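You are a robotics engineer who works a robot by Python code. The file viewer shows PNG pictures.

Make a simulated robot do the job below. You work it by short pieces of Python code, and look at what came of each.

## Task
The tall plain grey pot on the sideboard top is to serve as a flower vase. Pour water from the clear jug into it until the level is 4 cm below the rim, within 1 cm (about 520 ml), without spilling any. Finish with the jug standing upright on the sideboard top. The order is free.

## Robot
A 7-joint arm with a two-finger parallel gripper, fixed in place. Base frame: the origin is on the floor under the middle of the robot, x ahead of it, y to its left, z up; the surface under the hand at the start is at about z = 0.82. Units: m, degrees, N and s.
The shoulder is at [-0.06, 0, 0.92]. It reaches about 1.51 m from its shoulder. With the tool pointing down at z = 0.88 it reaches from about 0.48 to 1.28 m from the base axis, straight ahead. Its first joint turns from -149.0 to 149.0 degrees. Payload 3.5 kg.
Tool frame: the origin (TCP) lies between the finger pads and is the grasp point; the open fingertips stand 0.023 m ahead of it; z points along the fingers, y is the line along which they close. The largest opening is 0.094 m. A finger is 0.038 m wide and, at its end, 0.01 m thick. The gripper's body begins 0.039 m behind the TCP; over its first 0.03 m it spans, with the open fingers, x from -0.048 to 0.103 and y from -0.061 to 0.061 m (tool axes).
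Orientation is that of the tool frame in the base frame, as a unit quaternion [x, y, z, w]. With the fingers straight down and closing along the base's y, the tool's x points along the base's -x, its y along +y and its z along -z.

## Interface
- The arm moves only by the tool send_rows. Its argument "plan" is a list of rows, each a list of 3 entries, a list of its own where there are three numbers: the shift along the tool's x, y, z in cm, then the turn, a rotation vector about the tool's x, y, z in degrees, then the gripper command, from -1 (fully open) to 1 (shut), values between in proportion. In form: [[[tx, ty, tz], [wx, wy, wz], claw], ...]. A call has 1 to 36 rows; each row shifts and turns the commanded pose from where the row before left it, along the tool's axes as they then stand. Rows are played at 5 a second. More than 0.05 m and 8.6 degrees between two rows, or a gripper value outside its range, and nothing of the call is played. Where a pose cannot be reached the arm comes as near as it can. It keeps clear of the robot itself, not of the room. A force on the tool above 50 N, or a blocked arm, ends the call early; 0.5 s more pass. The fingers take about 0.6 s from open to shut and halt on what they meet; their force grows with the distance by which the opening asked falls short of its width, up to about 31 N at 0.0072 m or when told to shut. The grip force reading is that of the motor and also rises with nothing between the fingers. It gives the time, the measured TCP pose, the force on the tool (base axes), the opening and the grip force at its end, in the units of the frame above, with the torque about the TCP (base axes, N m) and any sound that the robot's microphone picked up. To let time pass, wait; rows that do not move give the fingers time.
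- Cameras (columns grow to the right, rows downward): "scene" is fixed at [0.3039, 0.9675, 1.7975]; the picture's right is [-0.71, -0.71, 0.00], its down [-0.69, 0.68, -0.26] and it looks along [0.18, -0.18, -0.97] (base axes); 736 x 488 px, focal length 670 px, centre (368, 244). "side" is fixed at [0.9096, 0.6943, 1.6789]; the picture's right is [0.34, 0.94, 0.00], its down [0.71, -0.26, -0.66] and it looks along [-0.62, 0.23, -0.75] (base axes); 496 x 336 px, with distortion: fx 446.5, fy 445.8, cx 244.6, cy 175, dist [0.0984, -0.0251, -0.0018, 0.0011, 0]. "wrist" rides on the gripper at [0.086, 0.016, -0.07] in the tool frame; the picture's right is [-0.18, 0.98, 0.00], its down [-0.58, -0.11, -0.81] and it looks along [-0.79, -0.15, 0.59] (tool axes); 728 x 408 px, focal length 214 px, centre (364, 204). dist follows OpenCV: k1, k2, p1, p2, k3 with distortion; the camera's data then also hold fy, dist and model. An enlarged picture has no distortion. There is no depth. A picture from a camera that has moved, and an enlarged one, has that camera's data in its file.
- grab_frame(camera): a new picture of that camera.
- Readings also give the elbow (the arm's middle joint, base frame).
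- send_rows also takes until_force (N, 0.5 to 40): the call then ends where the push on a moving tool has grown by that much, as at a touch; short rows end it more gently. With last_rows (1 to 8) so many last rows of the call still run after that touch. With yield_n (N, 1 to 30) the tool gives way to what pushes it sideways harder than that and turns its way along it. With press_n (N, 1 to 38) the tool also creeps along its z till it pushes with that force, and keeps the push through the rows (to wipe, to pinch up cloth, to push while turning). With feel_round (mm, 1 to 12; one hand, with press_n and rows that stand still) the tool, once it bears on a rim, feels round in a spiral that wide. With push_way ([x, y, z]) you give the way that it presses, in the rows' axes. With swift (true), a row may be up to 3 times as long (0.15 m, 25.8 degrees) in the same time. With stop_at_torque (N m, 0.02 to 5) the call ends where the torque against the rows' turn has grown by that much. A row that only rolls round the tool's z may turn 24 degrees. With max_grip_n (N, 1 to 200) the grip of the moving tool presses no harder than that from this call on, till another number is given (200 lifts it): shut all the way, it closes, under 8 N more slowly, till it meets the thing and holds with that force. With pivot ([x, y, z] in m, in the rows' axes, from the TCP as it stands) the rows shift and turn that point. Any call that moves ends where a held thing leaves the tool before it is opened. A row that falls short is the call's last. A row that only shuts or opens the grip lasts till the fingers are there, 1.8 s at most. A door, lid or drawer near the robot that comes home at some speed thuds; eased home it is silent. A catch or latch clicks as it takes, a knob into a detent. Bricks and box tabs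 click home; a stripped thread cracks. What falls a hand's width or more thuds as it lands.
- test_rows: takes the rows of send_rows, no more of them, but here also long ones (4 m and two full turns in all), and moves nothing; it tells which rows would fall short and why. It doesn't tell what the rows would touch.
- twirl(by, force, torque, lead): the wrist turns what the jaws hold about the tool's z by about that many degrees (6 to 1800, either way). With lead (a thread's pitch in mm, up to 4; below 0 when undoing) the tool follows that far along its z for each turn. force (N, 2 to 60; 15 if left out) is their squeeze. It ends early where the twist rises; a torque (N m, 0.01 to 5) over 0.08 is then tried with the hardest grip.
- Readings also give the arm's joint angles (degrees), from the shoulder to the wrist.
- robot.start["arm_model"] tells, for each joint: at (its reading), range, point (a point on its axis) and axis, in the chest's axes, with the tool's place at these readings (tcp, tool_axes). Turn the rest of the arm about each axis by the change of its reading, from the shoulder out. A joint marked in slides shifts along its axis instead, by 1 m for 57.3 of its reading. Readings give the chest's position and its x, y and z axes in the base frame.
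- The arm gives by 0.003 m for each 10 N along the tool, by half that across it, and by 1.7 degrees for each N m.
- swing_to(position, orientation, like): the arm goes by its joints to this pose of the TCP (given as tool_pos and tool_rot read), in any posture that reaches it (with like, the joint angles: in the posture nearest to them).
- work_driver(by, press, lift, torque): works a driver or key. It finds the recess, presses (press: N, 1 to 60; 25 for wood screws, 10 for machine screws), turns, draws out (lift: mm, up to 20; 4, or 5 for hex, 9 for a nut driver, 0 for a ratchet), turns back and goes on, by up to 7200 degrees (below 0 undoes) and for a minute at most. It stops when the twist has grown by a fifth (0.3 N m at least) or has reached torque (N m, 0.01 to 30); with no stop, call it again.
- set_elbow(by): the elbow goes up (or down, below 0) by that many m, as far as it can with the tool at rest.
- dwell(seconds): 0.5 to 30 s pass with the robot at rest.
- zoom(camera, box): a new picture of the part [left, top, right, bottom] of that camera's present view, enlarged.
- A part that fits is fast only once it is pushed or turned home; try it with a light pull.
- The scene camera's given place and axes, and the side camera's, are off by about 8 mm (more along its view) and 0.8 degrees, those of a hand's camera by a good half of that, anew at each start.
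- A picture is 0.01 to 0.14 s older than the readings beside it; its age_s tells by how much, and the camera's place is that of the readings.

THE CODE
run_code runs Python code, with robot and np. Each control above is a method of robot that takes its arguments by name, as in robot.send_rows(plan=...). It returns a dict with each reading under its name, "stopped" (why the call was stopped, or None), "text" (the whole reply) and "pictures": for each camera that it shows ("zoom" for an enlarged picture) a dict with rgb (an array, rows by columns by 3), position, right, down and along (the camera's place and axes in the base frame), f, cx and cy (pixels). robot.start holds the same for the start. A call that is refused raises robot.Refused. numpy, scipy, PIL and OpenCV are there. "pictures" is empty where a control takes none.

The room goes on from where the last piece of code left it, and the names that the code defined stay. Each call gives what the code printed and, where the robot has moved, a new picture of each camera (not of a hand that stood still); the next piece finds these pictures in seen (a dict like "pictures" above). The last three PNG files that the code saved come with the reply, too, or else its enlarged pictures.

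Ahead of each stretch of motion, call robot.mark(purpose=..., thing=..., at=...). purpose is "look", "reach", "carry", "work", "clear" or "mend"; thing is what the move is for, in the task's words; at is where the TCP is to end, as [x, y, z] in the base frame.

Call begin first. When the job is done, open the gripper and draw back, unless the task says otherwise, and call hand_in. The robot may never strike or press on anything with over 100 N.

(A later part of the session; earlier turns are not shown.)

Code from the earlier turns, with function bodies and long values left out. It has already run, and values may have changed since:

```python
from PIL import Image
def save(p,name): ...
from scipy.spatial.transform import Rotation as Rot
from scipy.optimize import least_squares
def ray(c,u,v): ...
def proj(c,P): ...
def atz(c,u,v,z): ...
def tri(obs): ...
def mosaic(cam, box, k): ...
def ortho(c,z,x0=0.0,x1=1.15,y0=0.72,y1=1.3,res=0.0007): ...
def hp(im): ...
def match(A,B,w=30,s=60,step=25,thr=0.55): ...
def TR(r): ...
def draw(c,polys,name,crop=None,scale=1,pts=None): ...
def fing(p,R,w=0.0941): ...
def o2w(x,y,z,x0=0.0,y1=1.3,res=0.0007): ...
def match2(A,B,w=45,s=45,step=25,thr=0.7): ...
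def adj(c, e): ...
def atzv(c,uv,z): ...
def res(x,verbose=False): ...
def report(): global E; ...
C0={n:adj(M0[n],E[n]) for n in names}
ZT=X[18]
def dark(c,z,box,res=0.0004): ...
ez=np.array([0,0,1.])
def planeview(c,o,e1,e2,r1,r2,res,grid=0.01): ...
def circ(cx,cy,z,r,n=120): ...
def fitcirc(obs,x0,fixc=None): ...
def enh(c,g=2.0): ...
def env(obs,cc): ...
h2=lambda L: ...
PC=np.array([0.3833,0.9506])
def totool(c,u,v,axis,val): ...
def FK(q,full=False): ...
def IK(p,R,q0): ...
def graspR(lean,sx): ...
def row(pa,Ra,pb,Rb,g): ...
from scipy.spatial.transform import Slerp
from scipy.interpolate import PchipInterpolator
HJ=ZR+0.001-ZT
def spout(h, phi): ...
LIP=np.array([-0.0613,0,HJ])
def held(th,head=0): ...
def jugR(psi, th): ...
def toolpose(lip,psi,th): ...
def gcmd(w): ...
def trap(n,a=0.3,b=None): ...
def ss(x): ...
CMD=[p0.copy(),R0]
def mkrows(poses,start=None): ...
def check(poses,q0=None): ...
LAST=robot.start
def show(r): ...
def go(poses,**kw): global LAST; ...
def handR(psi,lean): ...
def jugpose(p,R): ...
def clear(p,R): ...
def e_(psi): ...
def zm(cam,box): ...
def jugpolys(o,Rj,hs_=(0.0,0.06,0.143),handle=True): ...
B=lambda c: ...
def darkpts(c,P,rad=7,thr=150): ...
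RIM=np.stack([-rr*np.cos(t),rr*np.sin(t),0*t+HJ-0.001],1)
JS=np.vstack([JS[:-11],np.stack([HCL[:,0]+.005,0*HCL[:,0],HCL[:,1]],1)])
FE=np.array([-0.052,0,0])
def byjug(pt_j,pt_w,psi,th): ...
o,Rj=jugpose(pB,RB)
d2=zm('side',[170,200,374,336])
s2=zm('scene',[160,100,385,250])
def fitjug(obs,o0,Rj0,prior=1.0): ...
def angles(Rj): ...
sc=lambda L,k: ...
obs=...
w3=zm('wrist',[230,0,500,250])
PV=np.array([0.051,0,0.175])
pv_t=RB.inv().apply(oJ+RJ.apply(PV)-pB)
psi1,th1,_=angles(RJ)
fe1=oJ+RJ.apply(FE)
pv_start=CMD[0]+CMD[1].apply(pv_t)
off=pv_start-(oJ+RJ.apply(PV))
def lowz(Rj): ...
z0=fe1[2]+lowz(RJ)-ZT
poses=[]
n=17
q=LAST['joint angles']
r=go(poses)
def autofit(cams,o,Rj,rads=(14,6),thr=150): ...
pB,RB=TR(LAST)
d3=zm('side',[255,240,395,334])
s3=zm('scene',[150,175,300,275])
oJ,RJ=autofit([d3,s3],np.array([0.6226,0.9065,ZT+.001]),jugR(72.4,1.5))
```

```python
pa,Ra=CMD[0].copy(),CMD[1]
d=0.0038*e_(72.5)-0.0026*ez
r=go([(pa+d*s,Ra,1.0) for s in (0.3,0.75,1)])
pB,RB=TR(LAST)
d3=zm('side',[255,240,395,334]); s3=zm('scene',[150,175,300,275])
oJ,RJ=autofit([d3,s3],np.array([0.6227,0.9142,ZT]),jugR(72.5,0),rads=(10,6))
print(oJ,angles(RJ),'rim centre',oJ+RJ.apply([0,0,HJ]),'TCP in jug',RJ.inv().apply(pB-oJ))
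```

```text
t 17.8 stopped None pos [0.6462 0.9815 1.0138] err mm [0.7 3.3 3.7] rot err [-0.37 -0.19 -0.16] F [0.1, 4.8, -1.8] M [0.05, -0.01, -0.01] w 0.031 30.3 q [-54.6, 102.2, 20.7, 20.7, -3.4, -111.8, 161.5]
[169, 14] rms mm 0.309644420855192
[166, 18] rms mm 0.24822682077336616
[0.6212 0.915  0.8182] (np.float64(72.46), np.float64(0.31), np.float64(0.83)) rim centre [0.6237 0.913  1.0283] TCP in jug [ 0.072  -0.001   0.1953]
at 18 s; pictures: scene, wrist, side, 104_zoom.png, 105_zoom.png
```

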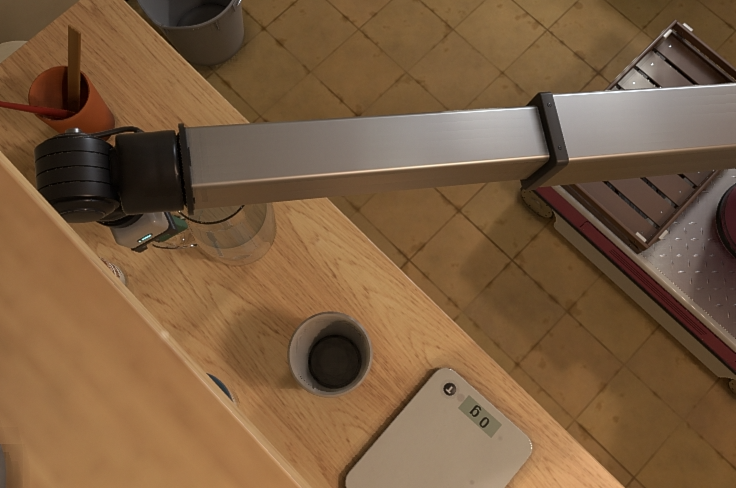

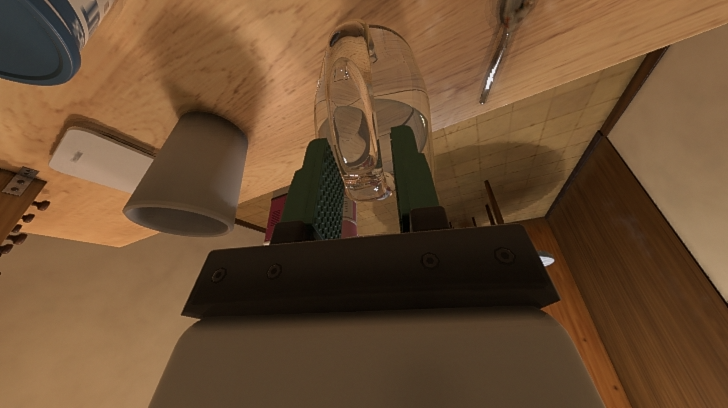

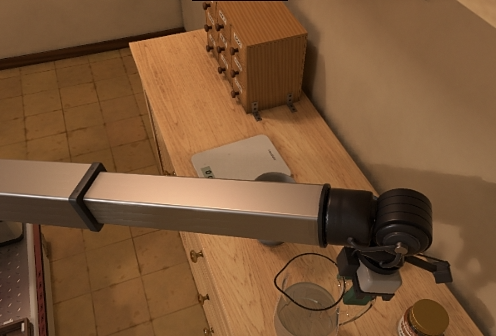

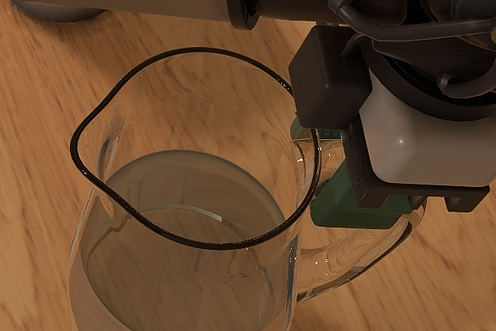

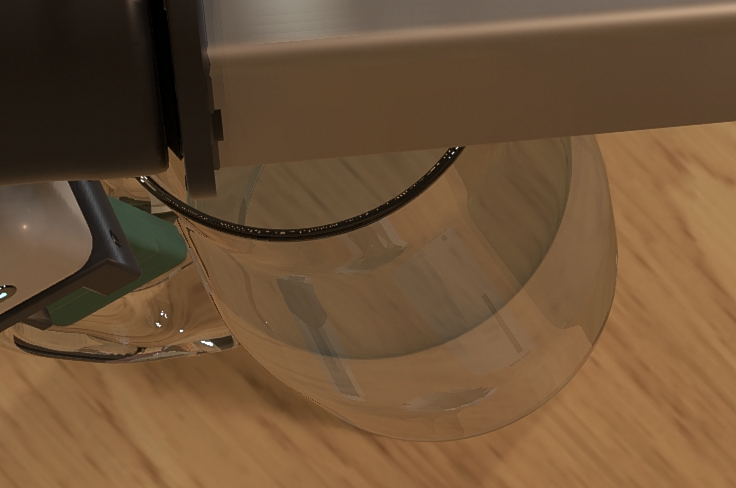

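```python
g4=gcmd(0.046)
r=go([(CMD[0].copy(),CMD[1],g4)])
pB,RB=TR(LAST)
d3=zm('side',[255,240,395,334]); s3=zm('scene',[150,175,300,275])
oJ,RJ=autofit([d3,s3],np.array([0.6237,0.9135,ZT]),jugR(72.5,0),rads=(10,6))
rc=oJ+RJ.apply([0,0,HJ]); print(angles(RJ),rc)
PSI=float(angles(RJ)[0]); J1=np.array([rc[0],rc[1],ZT]); RJ1=jugR(PSI,0); e1=e_(PSI)
Rg=handR(PSI,11); pg=J1+0.092*e1+0.151*ez
CMD[0]=pB.copy(); pa,Ra=CMD[0].copy(),CMD[1]; d=pg-pa; dh=d*[1,1,0]; dz=d*[0,0,1]; print(d)
sl=Slerp([0,1],Rot.concatenate([Ra,Rg]))
poses=[(pa+dh*(ss(s/0.65)+0.12*np.sin(np.pi*s**2))+dz*s,sl(min(1,s)),g4) for s in trap(8,.3,.45)]
robot.mark(purpose='mend',thing='clear jug (handle)',at=[float(x) for x in pg])
r=go(poses)
pB,RB=TR(LAST); print('TCP in jug',RJ1.inv().apply(pB-J1))
d3=zm('side',[262,245,392,332]); draw(d3,jugpolys(J1,RJ1)+fing(pB,RB,0.048),'b.png',scale=2.4)
w3=zm('wrist',[250,40,480,250]); draw(w3,jugpolys(J1,RJ1)+fing(pB,RB,0.048),'a.png',scale=2)
```

```text
t 19.4 stopped None pos [0.6462 0.9813 1.0143] err mm [0.7 3.1 4.2] rot err [-0.54 -0.17 -0.25] F [0.4, 0.1, -0.1] M [-0.01, 0.0, 0.02] w 0.046 0.1 q [-54.7, 102.2, 20.7, 20.7, -3.5, -111.9, 161.5]
[168, 46] rms mm 0.2736400950125773
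[167, 35] rms mm 0.29388826213443864
(np.float64(72.58), np.float64(-0.41), np.float64(0.6)) [0.6243 0.9151 1.0284]
[ 0.0056  0.0216 -0.0443]
t 21.2 stopped None pos [0.6511 1.0008 0.9686] err mm [-0.7 -2.1 -1.4] rot err [-0.   -0.05 -0.06] F [1.9, 3.6, 4.7] M [-0.2, 0.06, 0.0] w 0.046 0.0 q [-55.0, 99.9, 21.1, 21.1, -3.4, -110.3, 161.6]
TCP in jug [0.0898 0.     0.1496]
at 21 s; pictures: scene, wrist, side, b.png, a.png
```

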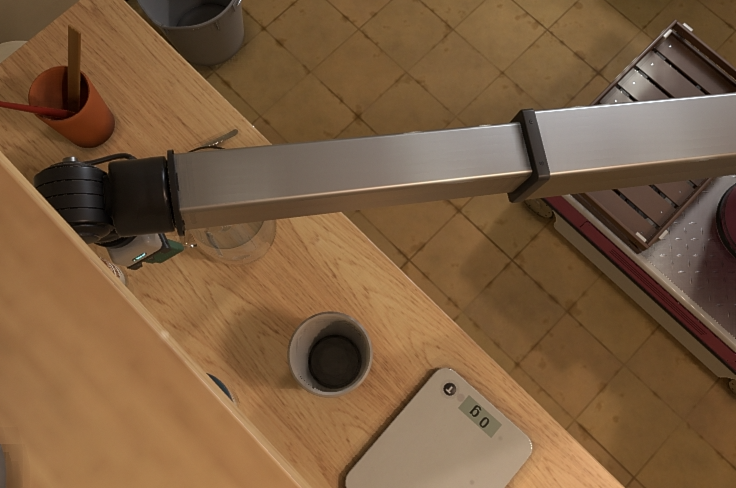

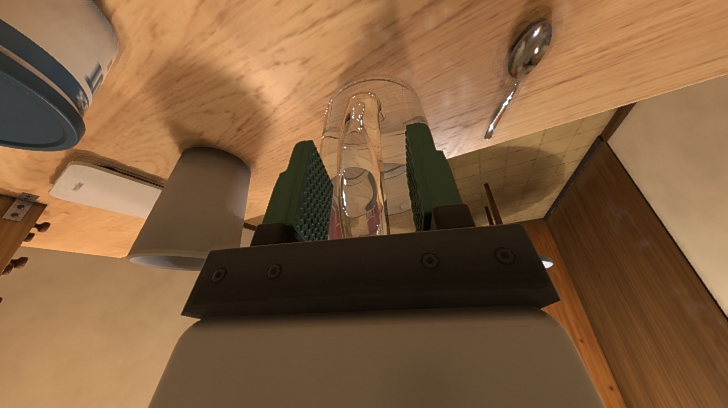

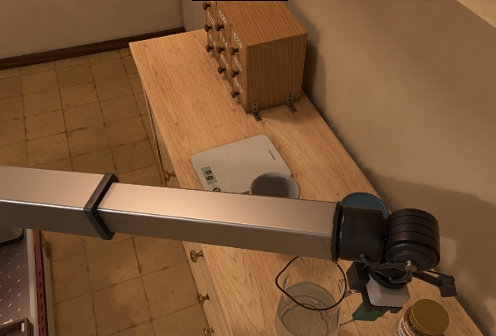

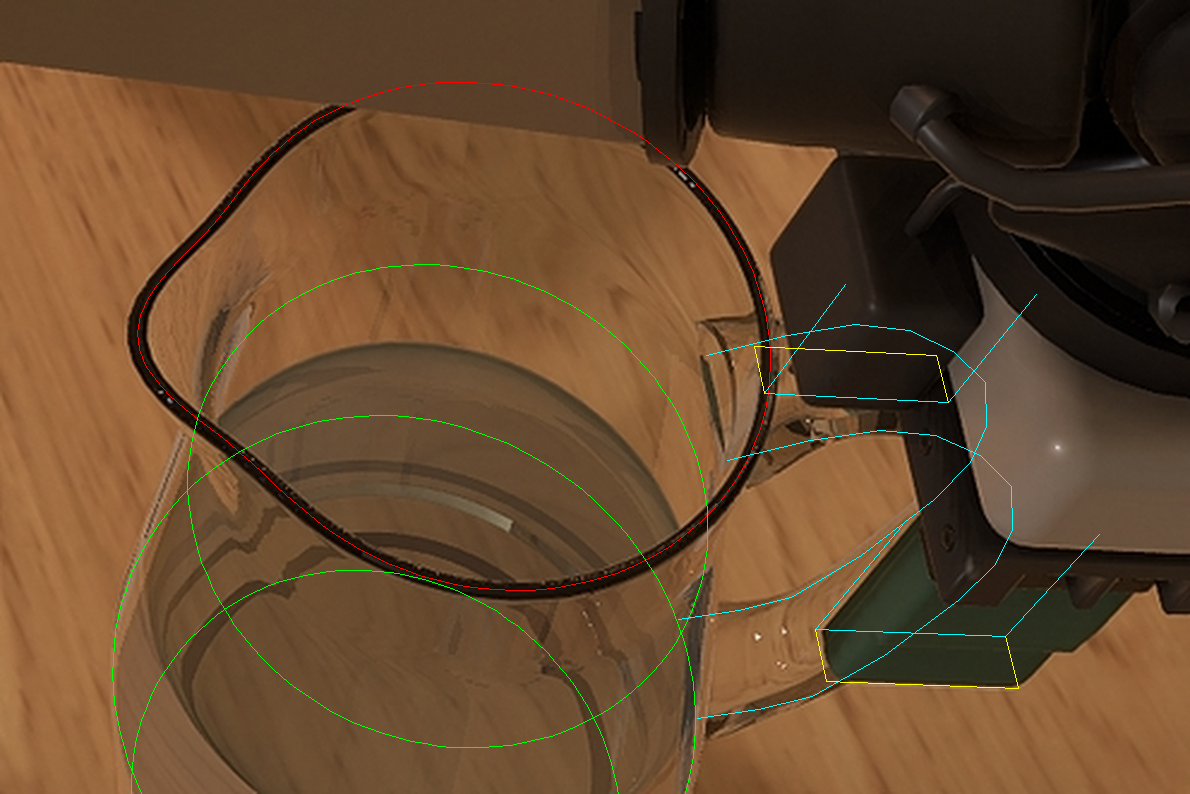

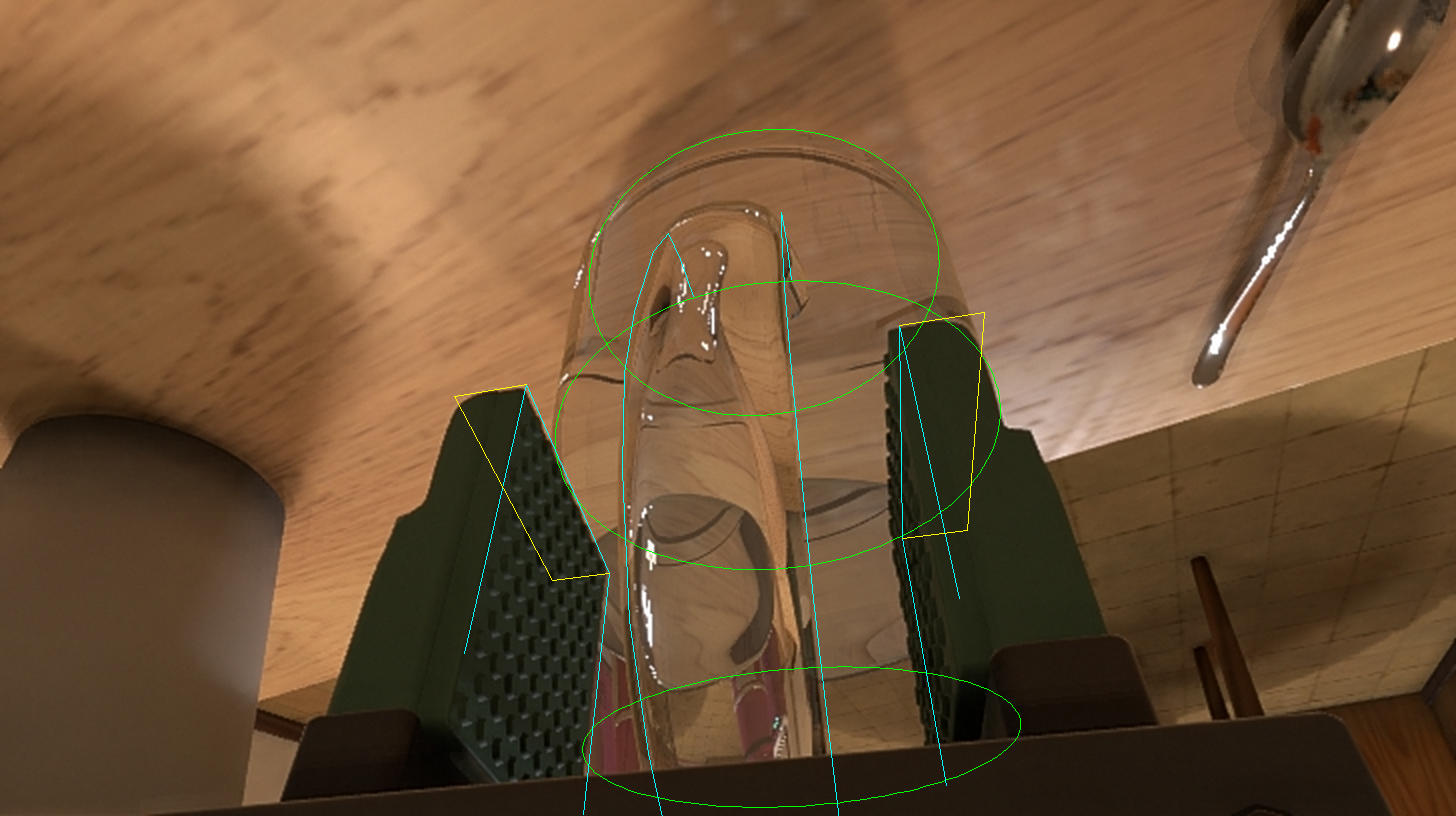

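```python
pa=CMD[0].copy(); pt=pa+0.002*e1+0.0035*ez
r=go([(pa+(pt-pa)*0.6,Rg,g4),(pt,Rg,g4),(pt,Rg,1.0),(pt,Rg,1.0),(pt,Rg,1.0)]); print(r['text'])
pB,RB=TR(LAST); print('TCP in jug',RJ1.inv().apply(pB-J1))
WREF=robot.zoom(camera='wrist',box=[290,50,460,245])['pictures']['zoom']
d3=zm('side',[262,245,392,332]); draw(d3,jugpolys(J1,RJ1)+fing(pB,RB,0.023),'b.png',scale=2.4)
w3=zm('wrist',[250,40,480,250]); draw(w3,jugpolys(J1,RJ1)+fing(pB,RB,0.023),'a.png',scale=2)
```

```text
t 22.5 stopped None pos [0.6513 1.0034 0.9692] err mm [-1.1 -1.4 -4.3] rot err [-0.26 -0.1  -0.14] F [-0.5, -1.1, 0.2] M [0.01, 0.03, 0.0] w 0.0209 31.4 q [-55.0, 100.0, 21.2, 21.2, -3.5, -110.5, 161.6]
time_s: 22.5
tool_pos: [0.6513, 1.0034, 0.9692]
tool_rot: [0.803, 0.588, -0.078, 0.059]
wrist_force: [-0.5, -1.1, 0.2]
mean force: [-0.88, -0.57, 0.02]
moment: [0.01, 0.03, 0.0]
width: 0.0209
grasp_force: 31.4
joint angles: [-55.0, 100.0, 21.2, 21.2, -3.5, -110.5, 161.6]
elbow: [0.6084, 0.9522, 1.1266]
joints allow a turn about the tool's z of: [10.0, -140.0]
chest position: [-0.0612, 0.0023, 0.9186]
chest axes: [[1.0, 0.0, 0.0003], [0.0, 1.0, -0.0019], [-0.0003, 0.0019, 1.0]]
TCP in jug [0.0923 0.0006 0.1502]
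at 23 s; pictures: scene, wrist, side, b.png, a.png
```

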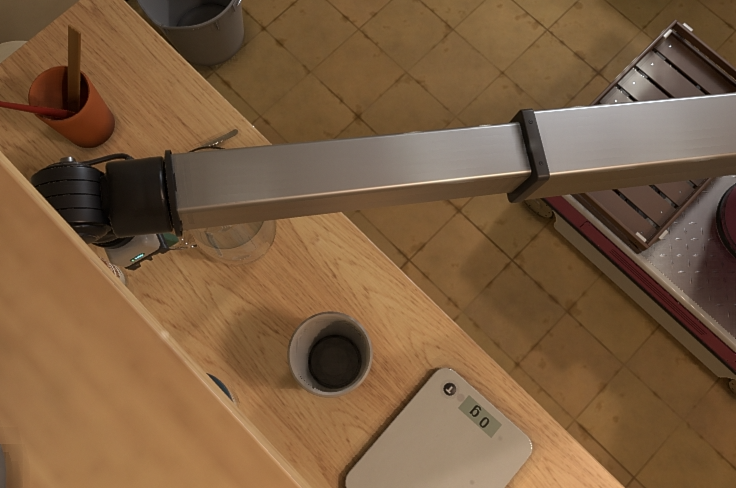

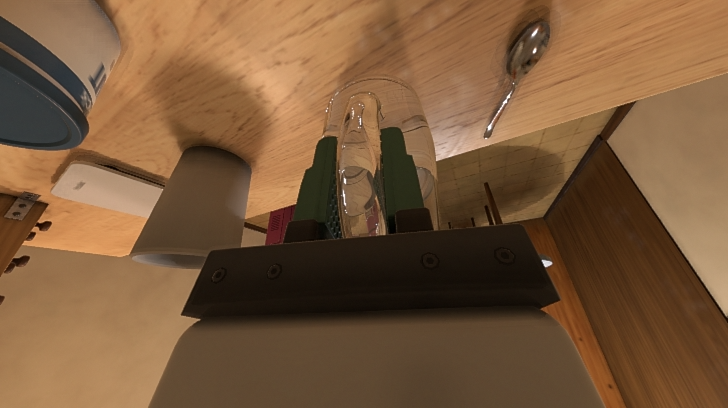

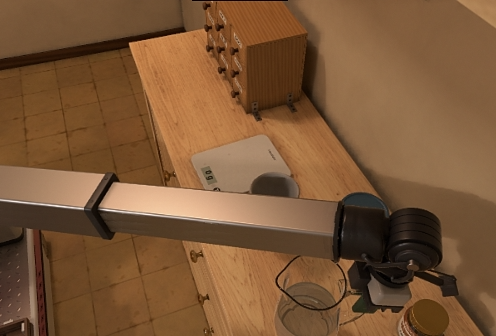

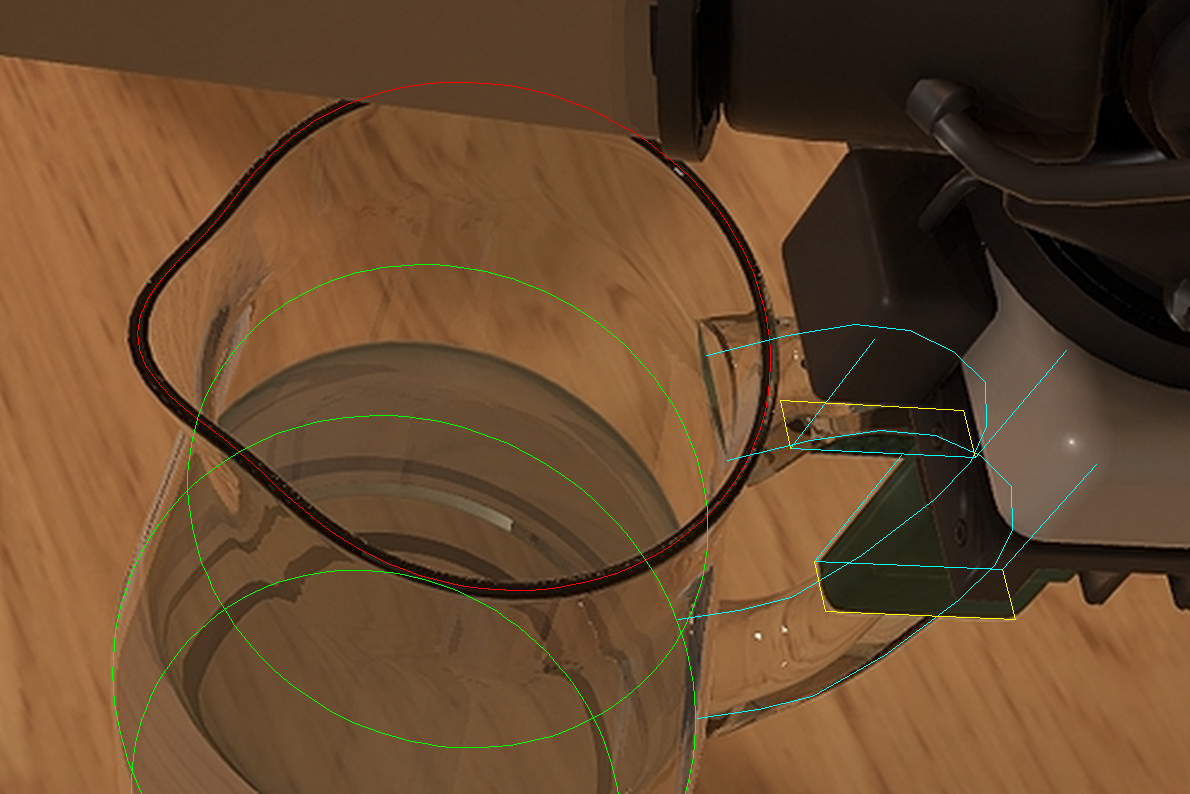

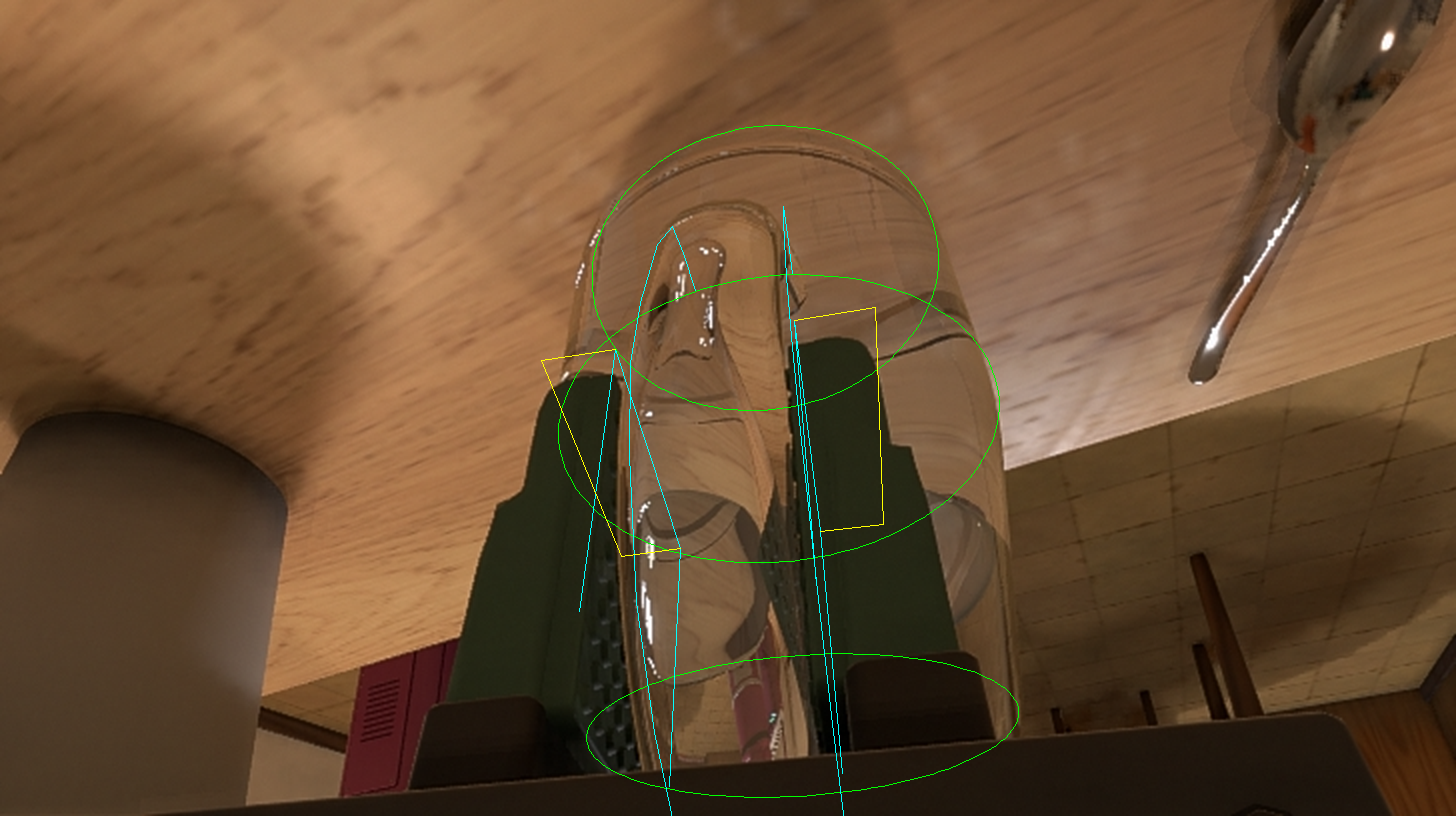

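```python
pg=J1+0.092*e1+0.151*ez; CMD[0]=pg.copy()
Rjt=RJ1.inv()*Rg; pjt=RJ1.inv().apply(pg-J1); fe0=J1+RJ1.apply(FE)
poses=[(*byjug(FE,fe0+ez*0.010*s**2,PSI,6*s),1.0) for s in trap(6,.3,.4)]
robot.mark(purpose='carry',thing='clear jug',at=[float(x) for x in poses[-1][0]])
r=go(poses)
def lat(r,psi):
    e=e_(psi); F=np.array(r['wrist_force']); M=np.array(r['moment']); return dict(Fh=round(F@e,2),Fz=F[2],Mfwd=round(M@np.cross(e,ez),2))
print(lat(r,PSI))
pB,RB=TR(LAST); o,Rj=jugpose(pB,RB)
d3=zm('side',[235,235,385,335]); s3=zm('scene',[150,165,300,265])
oJ,RJ=autofit([d3,s3],o,Rj); print(angles(Rj),angles(RJ),'TCP in jug',RJ.inv().apply(pB-oJ),'lowest',(oJ+RJ.apply(JS))[:,2].min()-ZT)
W2=robot.zoom(camera='wrist',box=[290,50,460,245])['pictures']['zoom']
Image.fromarray(np.hstack([WREF['rgb'][:,200:550],W2['rgb'][:,200:550]])).resize((1400,816)).save('a.png')
draw(d3,jugpolys(oJ,RJ)+fing(pB,RB,0.023),'b.png',scale=2)
```

```text
t 24.2 stopped None pos [0.6469 0.9864 0.9891] err mm [ 0.1 -0.7 -5.2] rot err [ 1.5  -0.34 -0.08] F [-0.7, -1.2, -15.3] M [0.84, -0.27, 0.02] w 0.0206 31.1 q [-54.4, 101.3, 20.2, 20.2, -0.8, -104.6, 161.7]
{'Fh': np.float64(-1.35), 'Fz': np.float64(-15.3), 'Mfwd': np.float64(0.88)}
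[170, 29] rms mm 0.2584562794030827
[171, 22] rms mm 0.24821551400448255
(np.float64(72.5), np.float64(7.54), np.float64(0.12)) (np.float64(72.82), np.float64(7.71), np.float64(0.36)) TCP in jug [ 0.0929 -0.001   0.1524] lowest -0.00038673066968863967
at 24 s; pictures: scene, wrist, side, a.png, b.png
```

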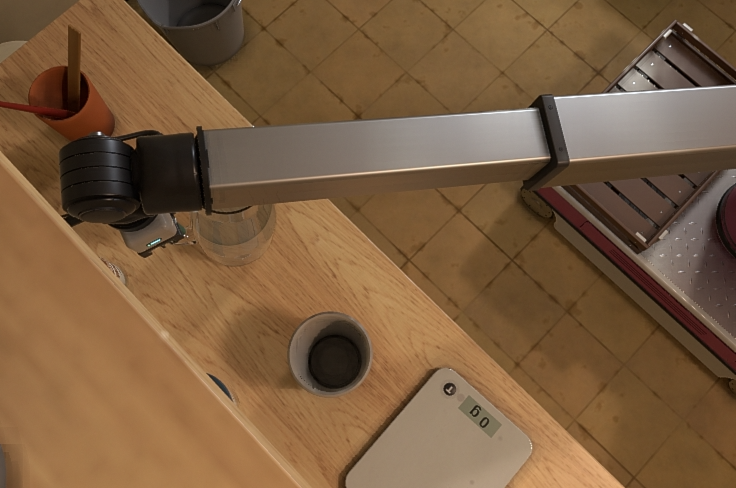

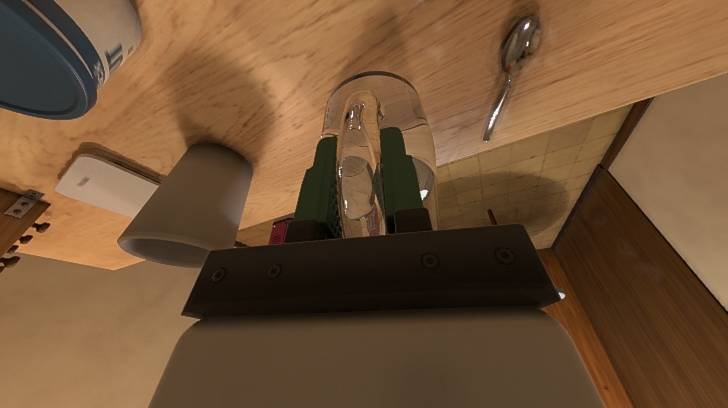

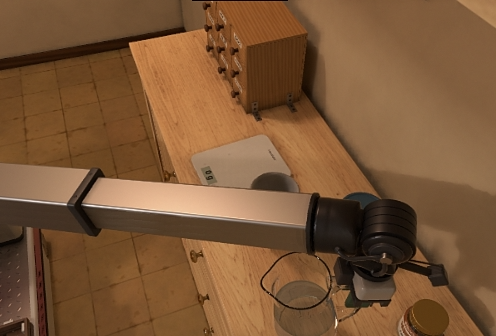

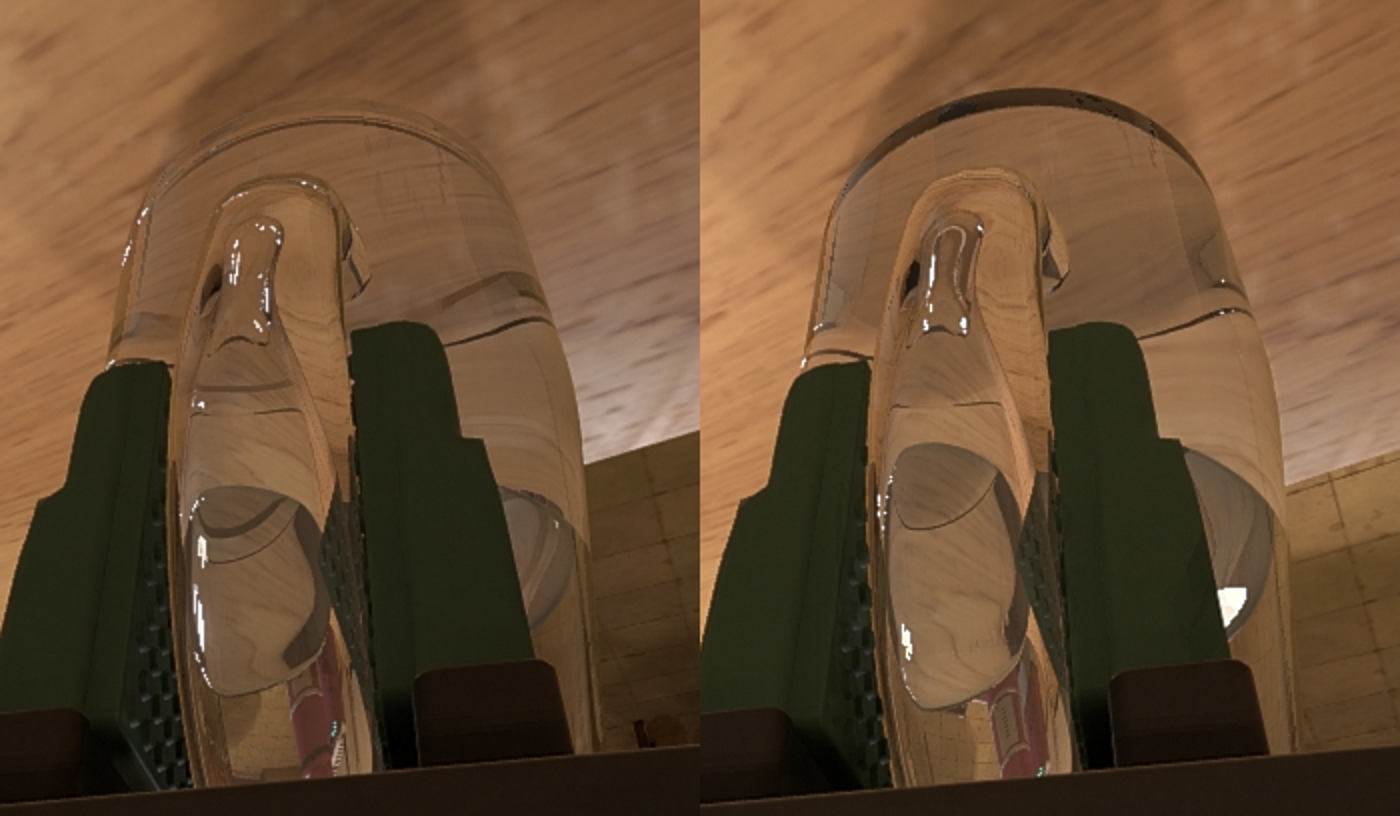

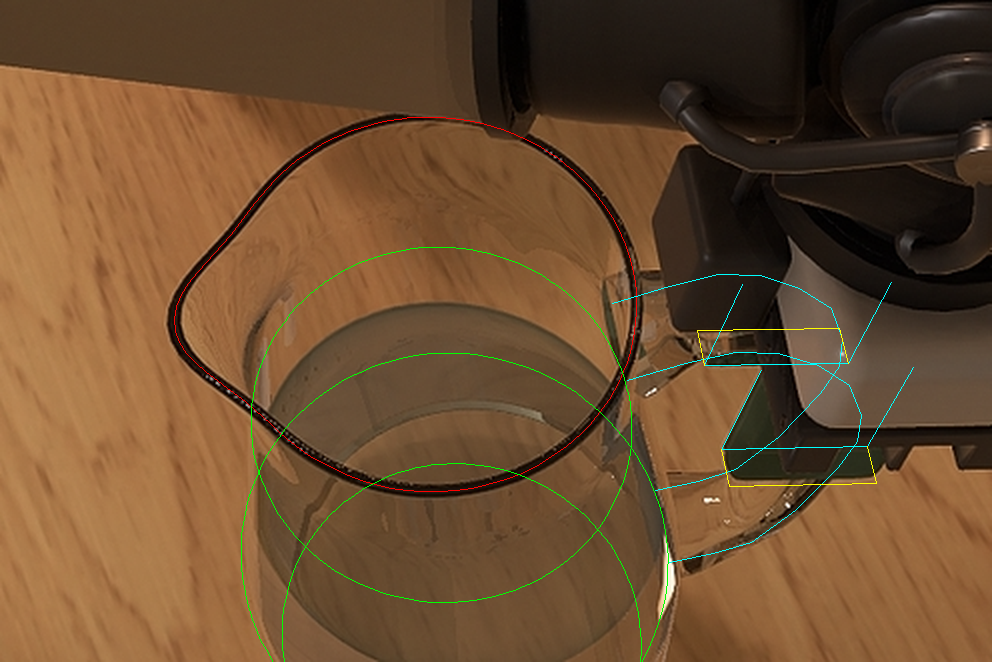

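```python
offs=PchipInterpolator([0,0.25,0.62,1.0],[0.010,0.003,0.003,0.028]); ths=PchipInterpolator([0,0.62,1.0],[6,25,32])
poses=[(*byjug(FE,fe0+ez*float(offs(s)),PSI,float(ths(s))),1.0) for s in trap(15,.25,.3)]
robot.mark(purpose='carry',thing='clear jug',at=[float(x) for x in poses[-1][0]])
r=go(poses); print(lat(r,PSI))
pB,RB=TR(LAST); o,Rj=jugpose(pB,RB)
d3=zm('side',[170,205,360,332]); s3=zm('scene',[190,130,390,263])
W2=robot.zoom(camera='wrist',box=[290,50,460,245])['pictures']['zoom']
Image.fromarray(np.hstack([WREF['rgb'][:,200:550],W2['rgb'][:,200:550]])).resize((1400,816)).save('a.png')
draw(d3,jugpolys(o,Rj)+fing(pB,RB,0.023),'b.png',scale=2); draw(s3,jugpolys(o,Rj)+fing(pB,RB,0.023),'c.png',scale=1.3)
```

```text
t 27.4 stopped None pos [0.6211 0.9053 1.0513] err mm [-0.2 -0.4 -0.1] rot err [ 0.35 -0.03 -0.11] F [0.2, 0.0, -17.6] M [0.49, -0.16, -0.02] w 0.0208 30.8 q [-51.8, 105.3, 16.4, 16.4, 7.5, -85.2, 160.1]
{'Fh': np.float64(0.06), 'Fz': np.float64(-17.6), 'Mfwd': np.float64(0.52)}
at 27 s; pictures: scene, wrist, side, a.png, b.png, c.png
```

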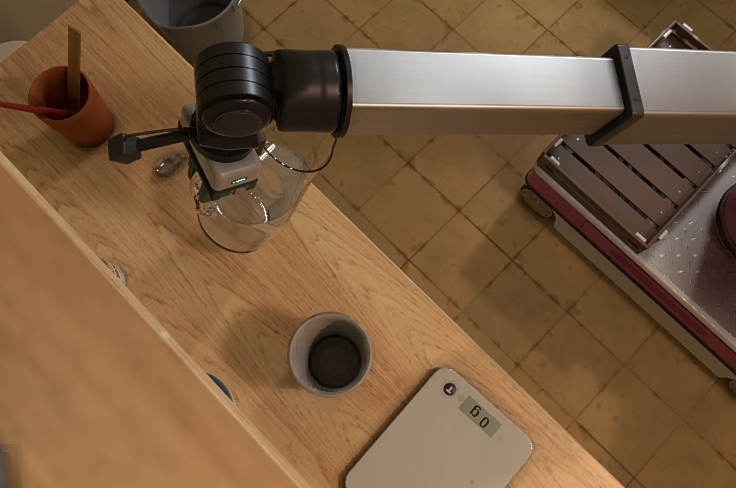

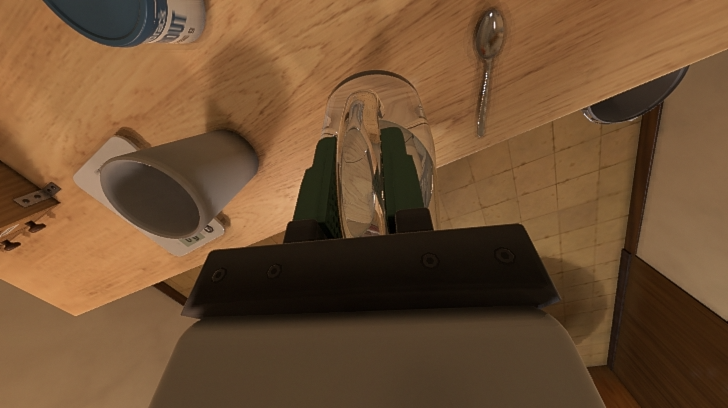

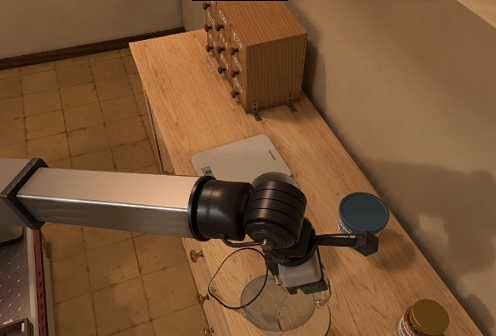

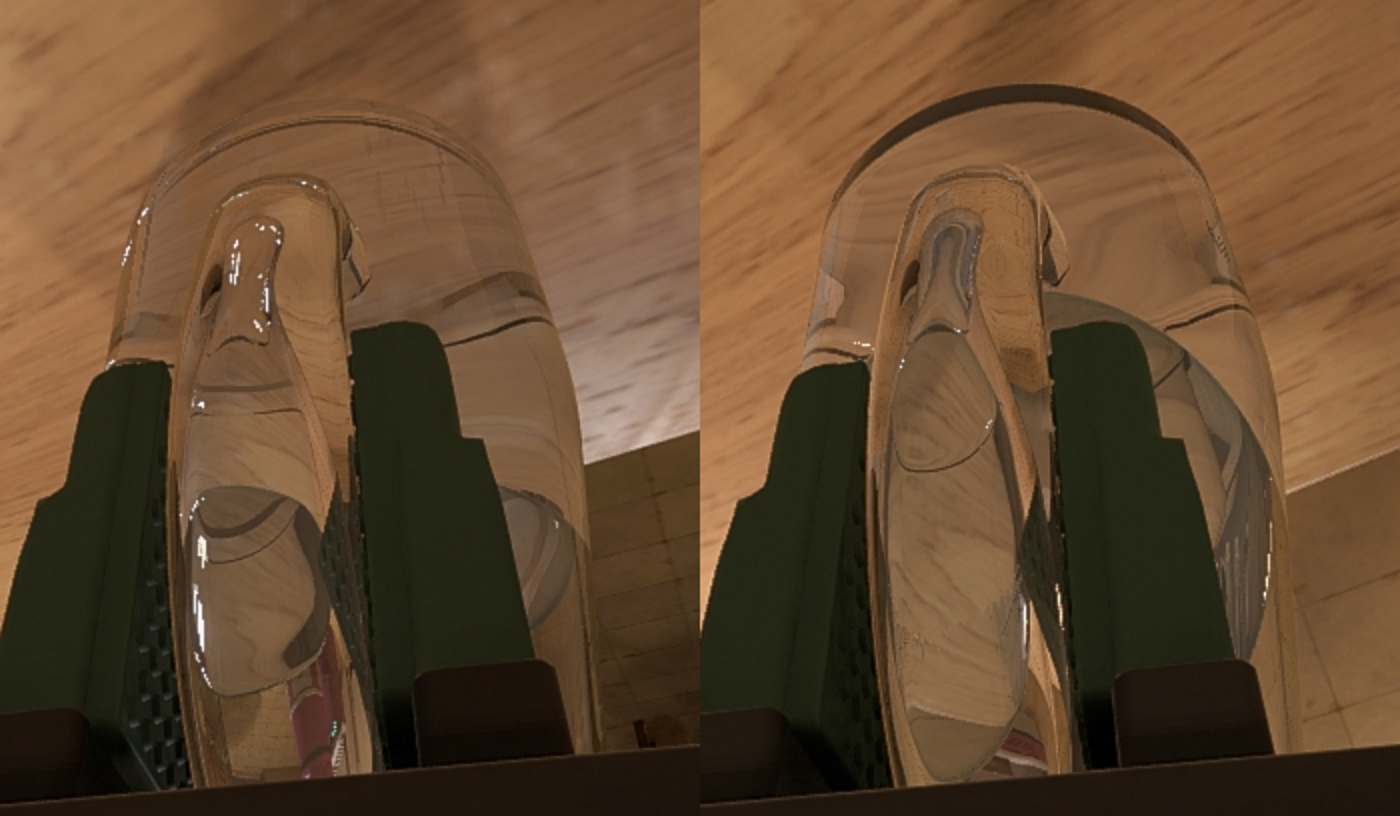

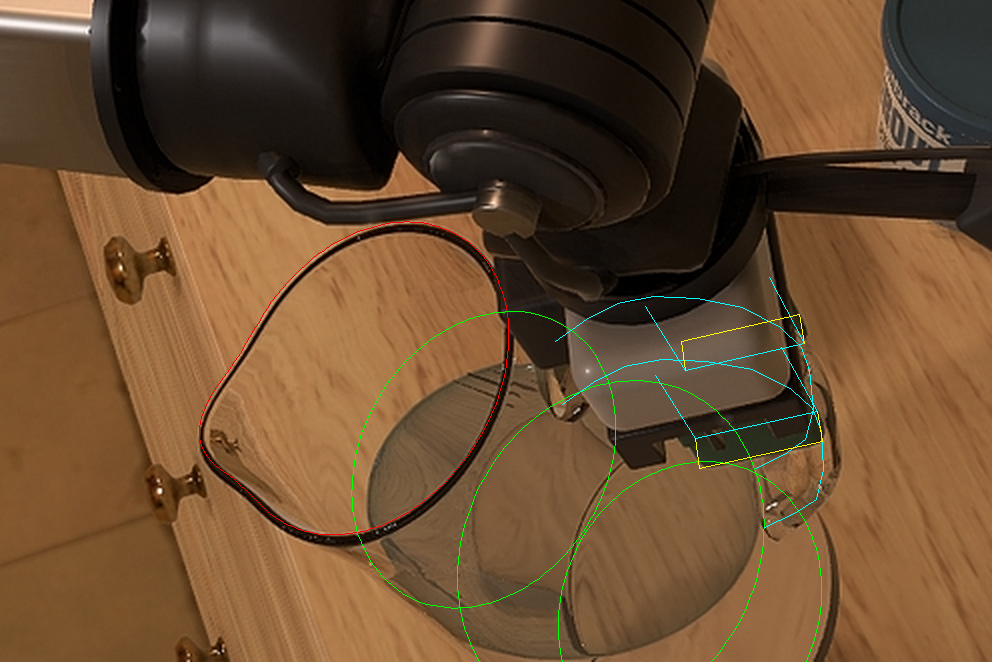

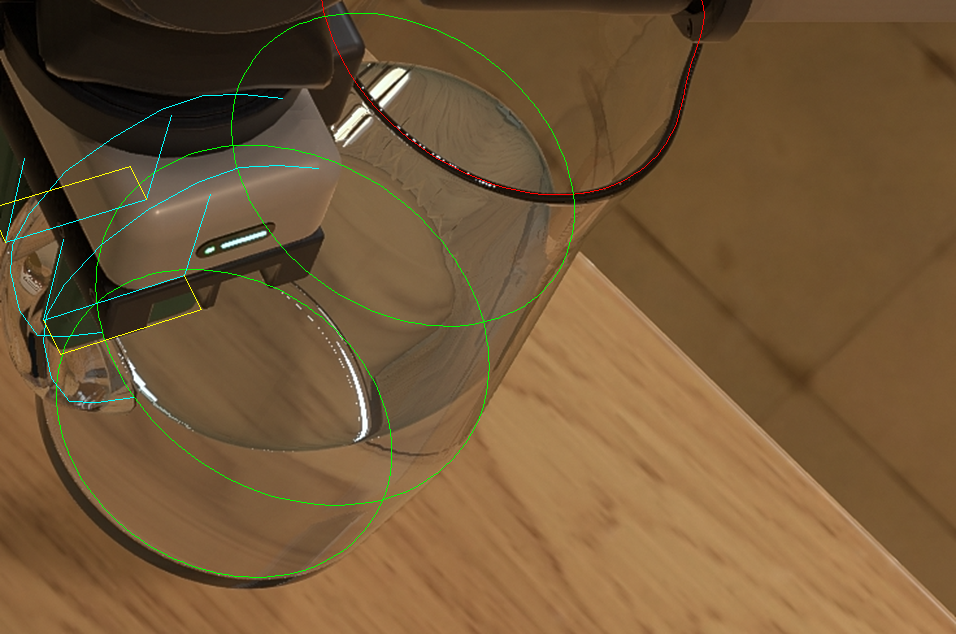

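```python
oJ,RJ=autofit([d3,s3],o,Rj,rads=(8,6)); print(angles(Rj),angles(RJ),'TCP in jug',RJ.inv().apply(pB-oJ),'lowest',(oJ+RJ.apply(JS))[:,2].min()-ZT)
print('lip model',o+Rj.apply(LIP),'lip seen',oJ+RJ.apply(LIP))
oo,dd=ray(C0['side'],1283,5); print('bracket',oo+dd*(1.235-oo[1])/dd[1])
Rjt=Rot.from_euler('y',1.1,degrees=True)*(RJ1.inv()*Rg)
pjt=LIP+(RB*Rjt.inv()).inv().apply(pB-(oJ+RJ.apply(LIP))); print(pjt)
o,Rj=jugpose(*CMD); L0=o+Rj.apply(LIP); a0=angles(Rj); print(L0,a0)
PSP=112; LP=np.array([*PC,0.995])+0.022*e_(PSP)
from scipy.interpolate import CubicSpline,BSpline
def bez(P,s):
    P=np.array(P,float); k=3; n=len(P); kn=np.r_[[0]*k,np.linspace(0,1,n-k+1),[1]*k]; return BSpline(kn,P,k)(s)
def arc(P,ss_,w=(1,1,1,.002,.002)):
    u=np.linspace(0,1,400); X=bez(P,u); d=np.r_[0,np.cumsum(np.linalg.norm(np.diff(X,axis=0)*w,axis=1))]; print('len',d[-1]); return bez(P,np.interp(ss_,d/d[-1],u))
CP=[[*L0,a0[0],a0[1]],[L0[0]-0.01,L0[1]+0.015,1.055,77,36],[0.51,0.865,1.095,90,40],[0.42,0.93,1.095,106,42],[LP[0]+.003,LP[1]-.002,1.055,112,46],[*LP[:2],1.0,112,53]]
W=arc(CP,trap(28,.25,.35))
poses=[(*toolpose(w[:3],w[3],w[4]),1.0) for w in W]
Q=check(poses)
for w,(p,R,g),q in list(zip(W,poses,Q))[::2]: print(np.round(w,3),clear(p,R),'wrist',np.round(p-0.172*R.apply([0,0,1]),3),q[6].round())
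A=np.diff(np.vstack([L0,L0,W[:,:3],W[-1,:3]]),2,axis=0)*25; print('acc',np.linalg.norm(A,axis=1).max())
```

```text
[162, 78] rms mm 0.25508237063632494
[163, 80] rms mm 0.20658589833807334
(np.float64(72.47), np.float64(32.34), np.float64(0.08)) (np.float64(72.12), np.float64(33.02), np.float64(0.45)) TCP in jug [0.0927 0.001  0.1527] lowest 0.025336883499161078
lip model [0.5725 0.7516 1.0193] lip seen [0.5725 0.7524 1.0155]
bracket [0.3236 1.235  1.2891]
[ 0.0923 -0.0002  0.1516]
[0.573  0.7524 1.0166] (np.float64(72.58), np.float64(33.1), np.float64(0.0))
len 0.3842249987424403
n 28 max step 2.29 2.53 j6 -85.5 j7 159.9 every row is in reach
[ 0.573  0.753  1.018 72.8   33.242] {'pot': 0.128, 'tub': 0.165, 'jar': 0.135, 'top': 0.029, 'wall': 0.283} wrist [0.602 0.847 1.214] 160.0
[ 0.57   0.758  1.027 73.907 33.91 ] {'pot': 0.121, 'tub': 0.157, 'jar': 0.131, 'top': 0.039, 'wall': 0.277} wrist [0.597 0.85  1.224] 159.0
[ 0.561  0.771  1.044 76.631 35.288] {'pot': 0.103, 'tub': 0.134, 'jar': 0.123, 'top': 0.059, 'wall': 0.259} wrist [0.583 0.86  1.243] 158.0
[ 0.546  0.796  1.063 80.72  36.903] {'pot': 0.076, 'tub': 0.101, 'jar': 0.118, 'top': 0.081, 'wall': 0.229} wrist [0.56  0.881 1.264] 155.0
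[ 0.528  0.825  1.076 85.116 38.261] {'pot': 0.05, 'tub': 0.076, 'jar': 0.12, 'top': 0.098, 'wall': 0.197} wrist [0.535 0.905 1.28 ] 153.0
[ 0.507  0.853  1.085 89.653 39.386] {'pot': 0.031, 'tub': 0.063, 'jar': 0.132, 'top': 0.11, 'wall': 0.166} wrist [0.508 0.93  1.29 ] 151.0
[ 0.483  0.879  1.091 94.468 40.37 ] {'pot': 0.02, 'tub': 0.056, 'jar': 0.158, 'top': 0.118, 'wall': 0.139} wrist [0.478 0.953 1.298] 148.0
[ 0.456  0.903  1.092 99.435 41.327] {'pot': 0.018, 'tub': 0.037, 'jar': 0.193, 'top': 0.121, 'wall': 0.115} wrist [0.445 0.973 1.3  ] 145.0
[  0.428   0.926   1.086 104.213  42.475] {'pot': 0.025, 'tub': 0.032, 'jar': 0.23, 'top': 0.119, 'wall': 0.093} wrist [0.412 0.99  1.295] 143.0
[  0.403   0.947   1.072 108.305  44.219] {'pot': 0.036, 'tub': 0.034, 'jar': 0.261, 'top': 0.109, 'wall': 0.073} wrist [0.384 1.004 1.283] 140.0
[  0.385   0.962   1.048 110.856  47.055] {'pot': 0.041, 'tub': 0.044, 'jar': 0.28, 'top': 0.093, 'wall': 0.057} wrist [0.368 1.008 1.262] 138.0
[  0.378   0.969   1.024 111.768  49.951] {'pot': 0.036, 'tub': 0.046, 'jar': 0.286, 'top': 0.077, 'wall': 0.049} wrist [0.364 1.004 1.24 ] 137.0
[  0.376   0.97    1.009 111.971  51.853] {'pot': 0.03, 'tub': 0.044, 'jar': 0.286, 'top': 0.068, 'wall': 0.046} wrist [0.364 0.999 1.226] 136.0
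[  0.375   0.971   1.002 111.999  52.751] {'pot': 0.026, 'tub': 0.043, 'jar': 0.286, 'top': 0.063, 'wall': 0.044} wrist [0.365 0.997 1.219] 135.0
acc 0.10307759883611096
at 27 s; pictures: scene, wrist, side
```

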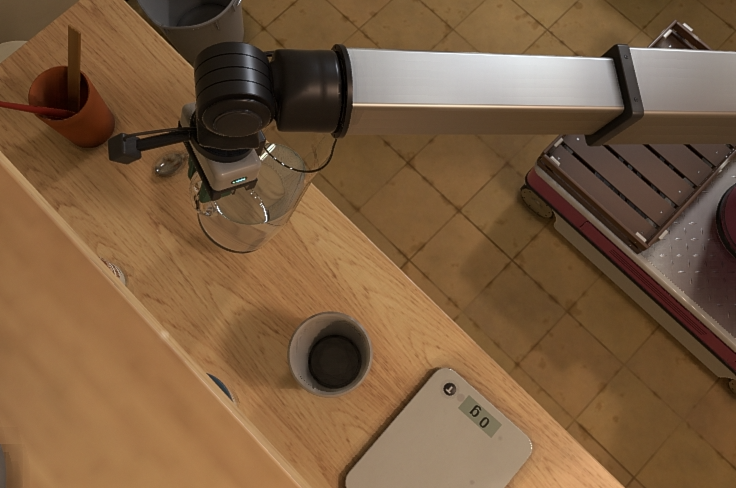

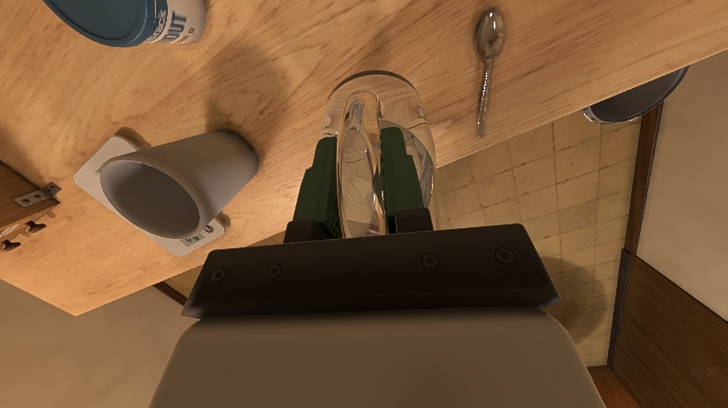

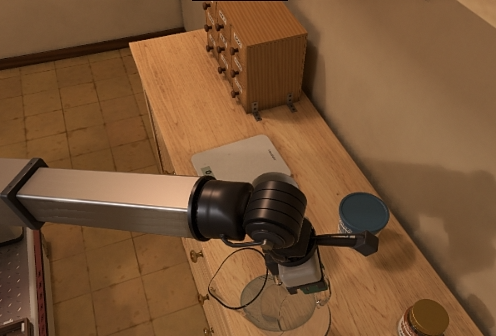

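```python
CP=[[*L0,a0[0],a0[1]],[L0[0]-0.005,L0[1]+0.025,1.055,77,36],[0.515,0.895,1.098,89,40],[0.425,0.95,1.098,106,42],[LP[0]+.003,LP[1],1.055,112,46],[*LP[:2],1.0,112,52]]
W=arc(CP,trap(28,.25,.35))
poses=[(*toolpose(w[:3],w[3],w[4]),1.0) for w in W]
cl=[clear(p,R) for p,R,g in poses]; mn={k:min(c[k] for c in cl) for k in cl[0]}; print(mn)
assert min(mn.values())>0.022
robot.mark(purpose='carry',thing='clear jug',at=[float(x) for x in poses[-1][0]])
r=go(poses+[poses[-1]]*6); print(lat(r,PSP)); print(r['text'])
pB,RB=TR(LAST); o,Rj=jugpose(pB,RB)
d3=zm('side',[225,135,375,237]); draw(d3,jugpolys(o,Rj)+[(circ(*PC,0.965,0.0494),'yellow')],'b.png',scale=2.4)
W2=robot.zoom(camera='wrist',box=[290,50,460,245])['pictures']['zoom']
Image.fromarray(np.hstack([WREF['rgb'][:,200:550],W2['rgb'][:,200:550]])).resize((1050,612)).save('a.png')
```

```text
len 0.39513485995051384
{'pot': 0.024, 'tub': 0.031, 'jar': 0.104, 'top': 0.029, 'wall': 0.045}
t 34.3 stopped None pos [0.323  1.1022 1.0857] err mm [0.5 0.7 0.7] rot err [-0.21 -0.13 -0.  ] F [0.4, -0.2, -17.0] M [-0.05, -0.03, 0.0] w 0.0208 31.2 q [-66.9, 105.6, 16.7, 16.7, 27.7, -76.6, 135.5]
{'Fh': np.float64(-0.34), 'Fz': np.float64(-17.0), 'Mfwd': np.float64(-0.06)}
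time_s: 34.3
tool_pos: [0.323, 1.1022, 1.0857]
tool_rot: [0.526, 0.78, 0.19, -0.281]
wrist_force: [0.4, -0.2, -17.0]
mean force: [-0.19, 0.01, -16.96]
moment: [-0.05, -0.03, 0.0]
width: 0.0208
grasp_force: 31.2
joint angles: [-66.9, 105.6, 16.7, 16.7, 27.7, -76.6, 135.5]
elbow: [0.3246, 0.91, 1.1959]
joints allow a turn about the tool's z of: [30.0, -300.0]
chest position: [-0.0594, 0.0021, 0.9189]
chest axes: [[1.0, 0.0, 0.0003], [0.0, 1.0, -0.0029], [-0.0003, 0.0029, 1.0]]
at 35 s; pictures: scene, wrist, side, b.png, a.png
```

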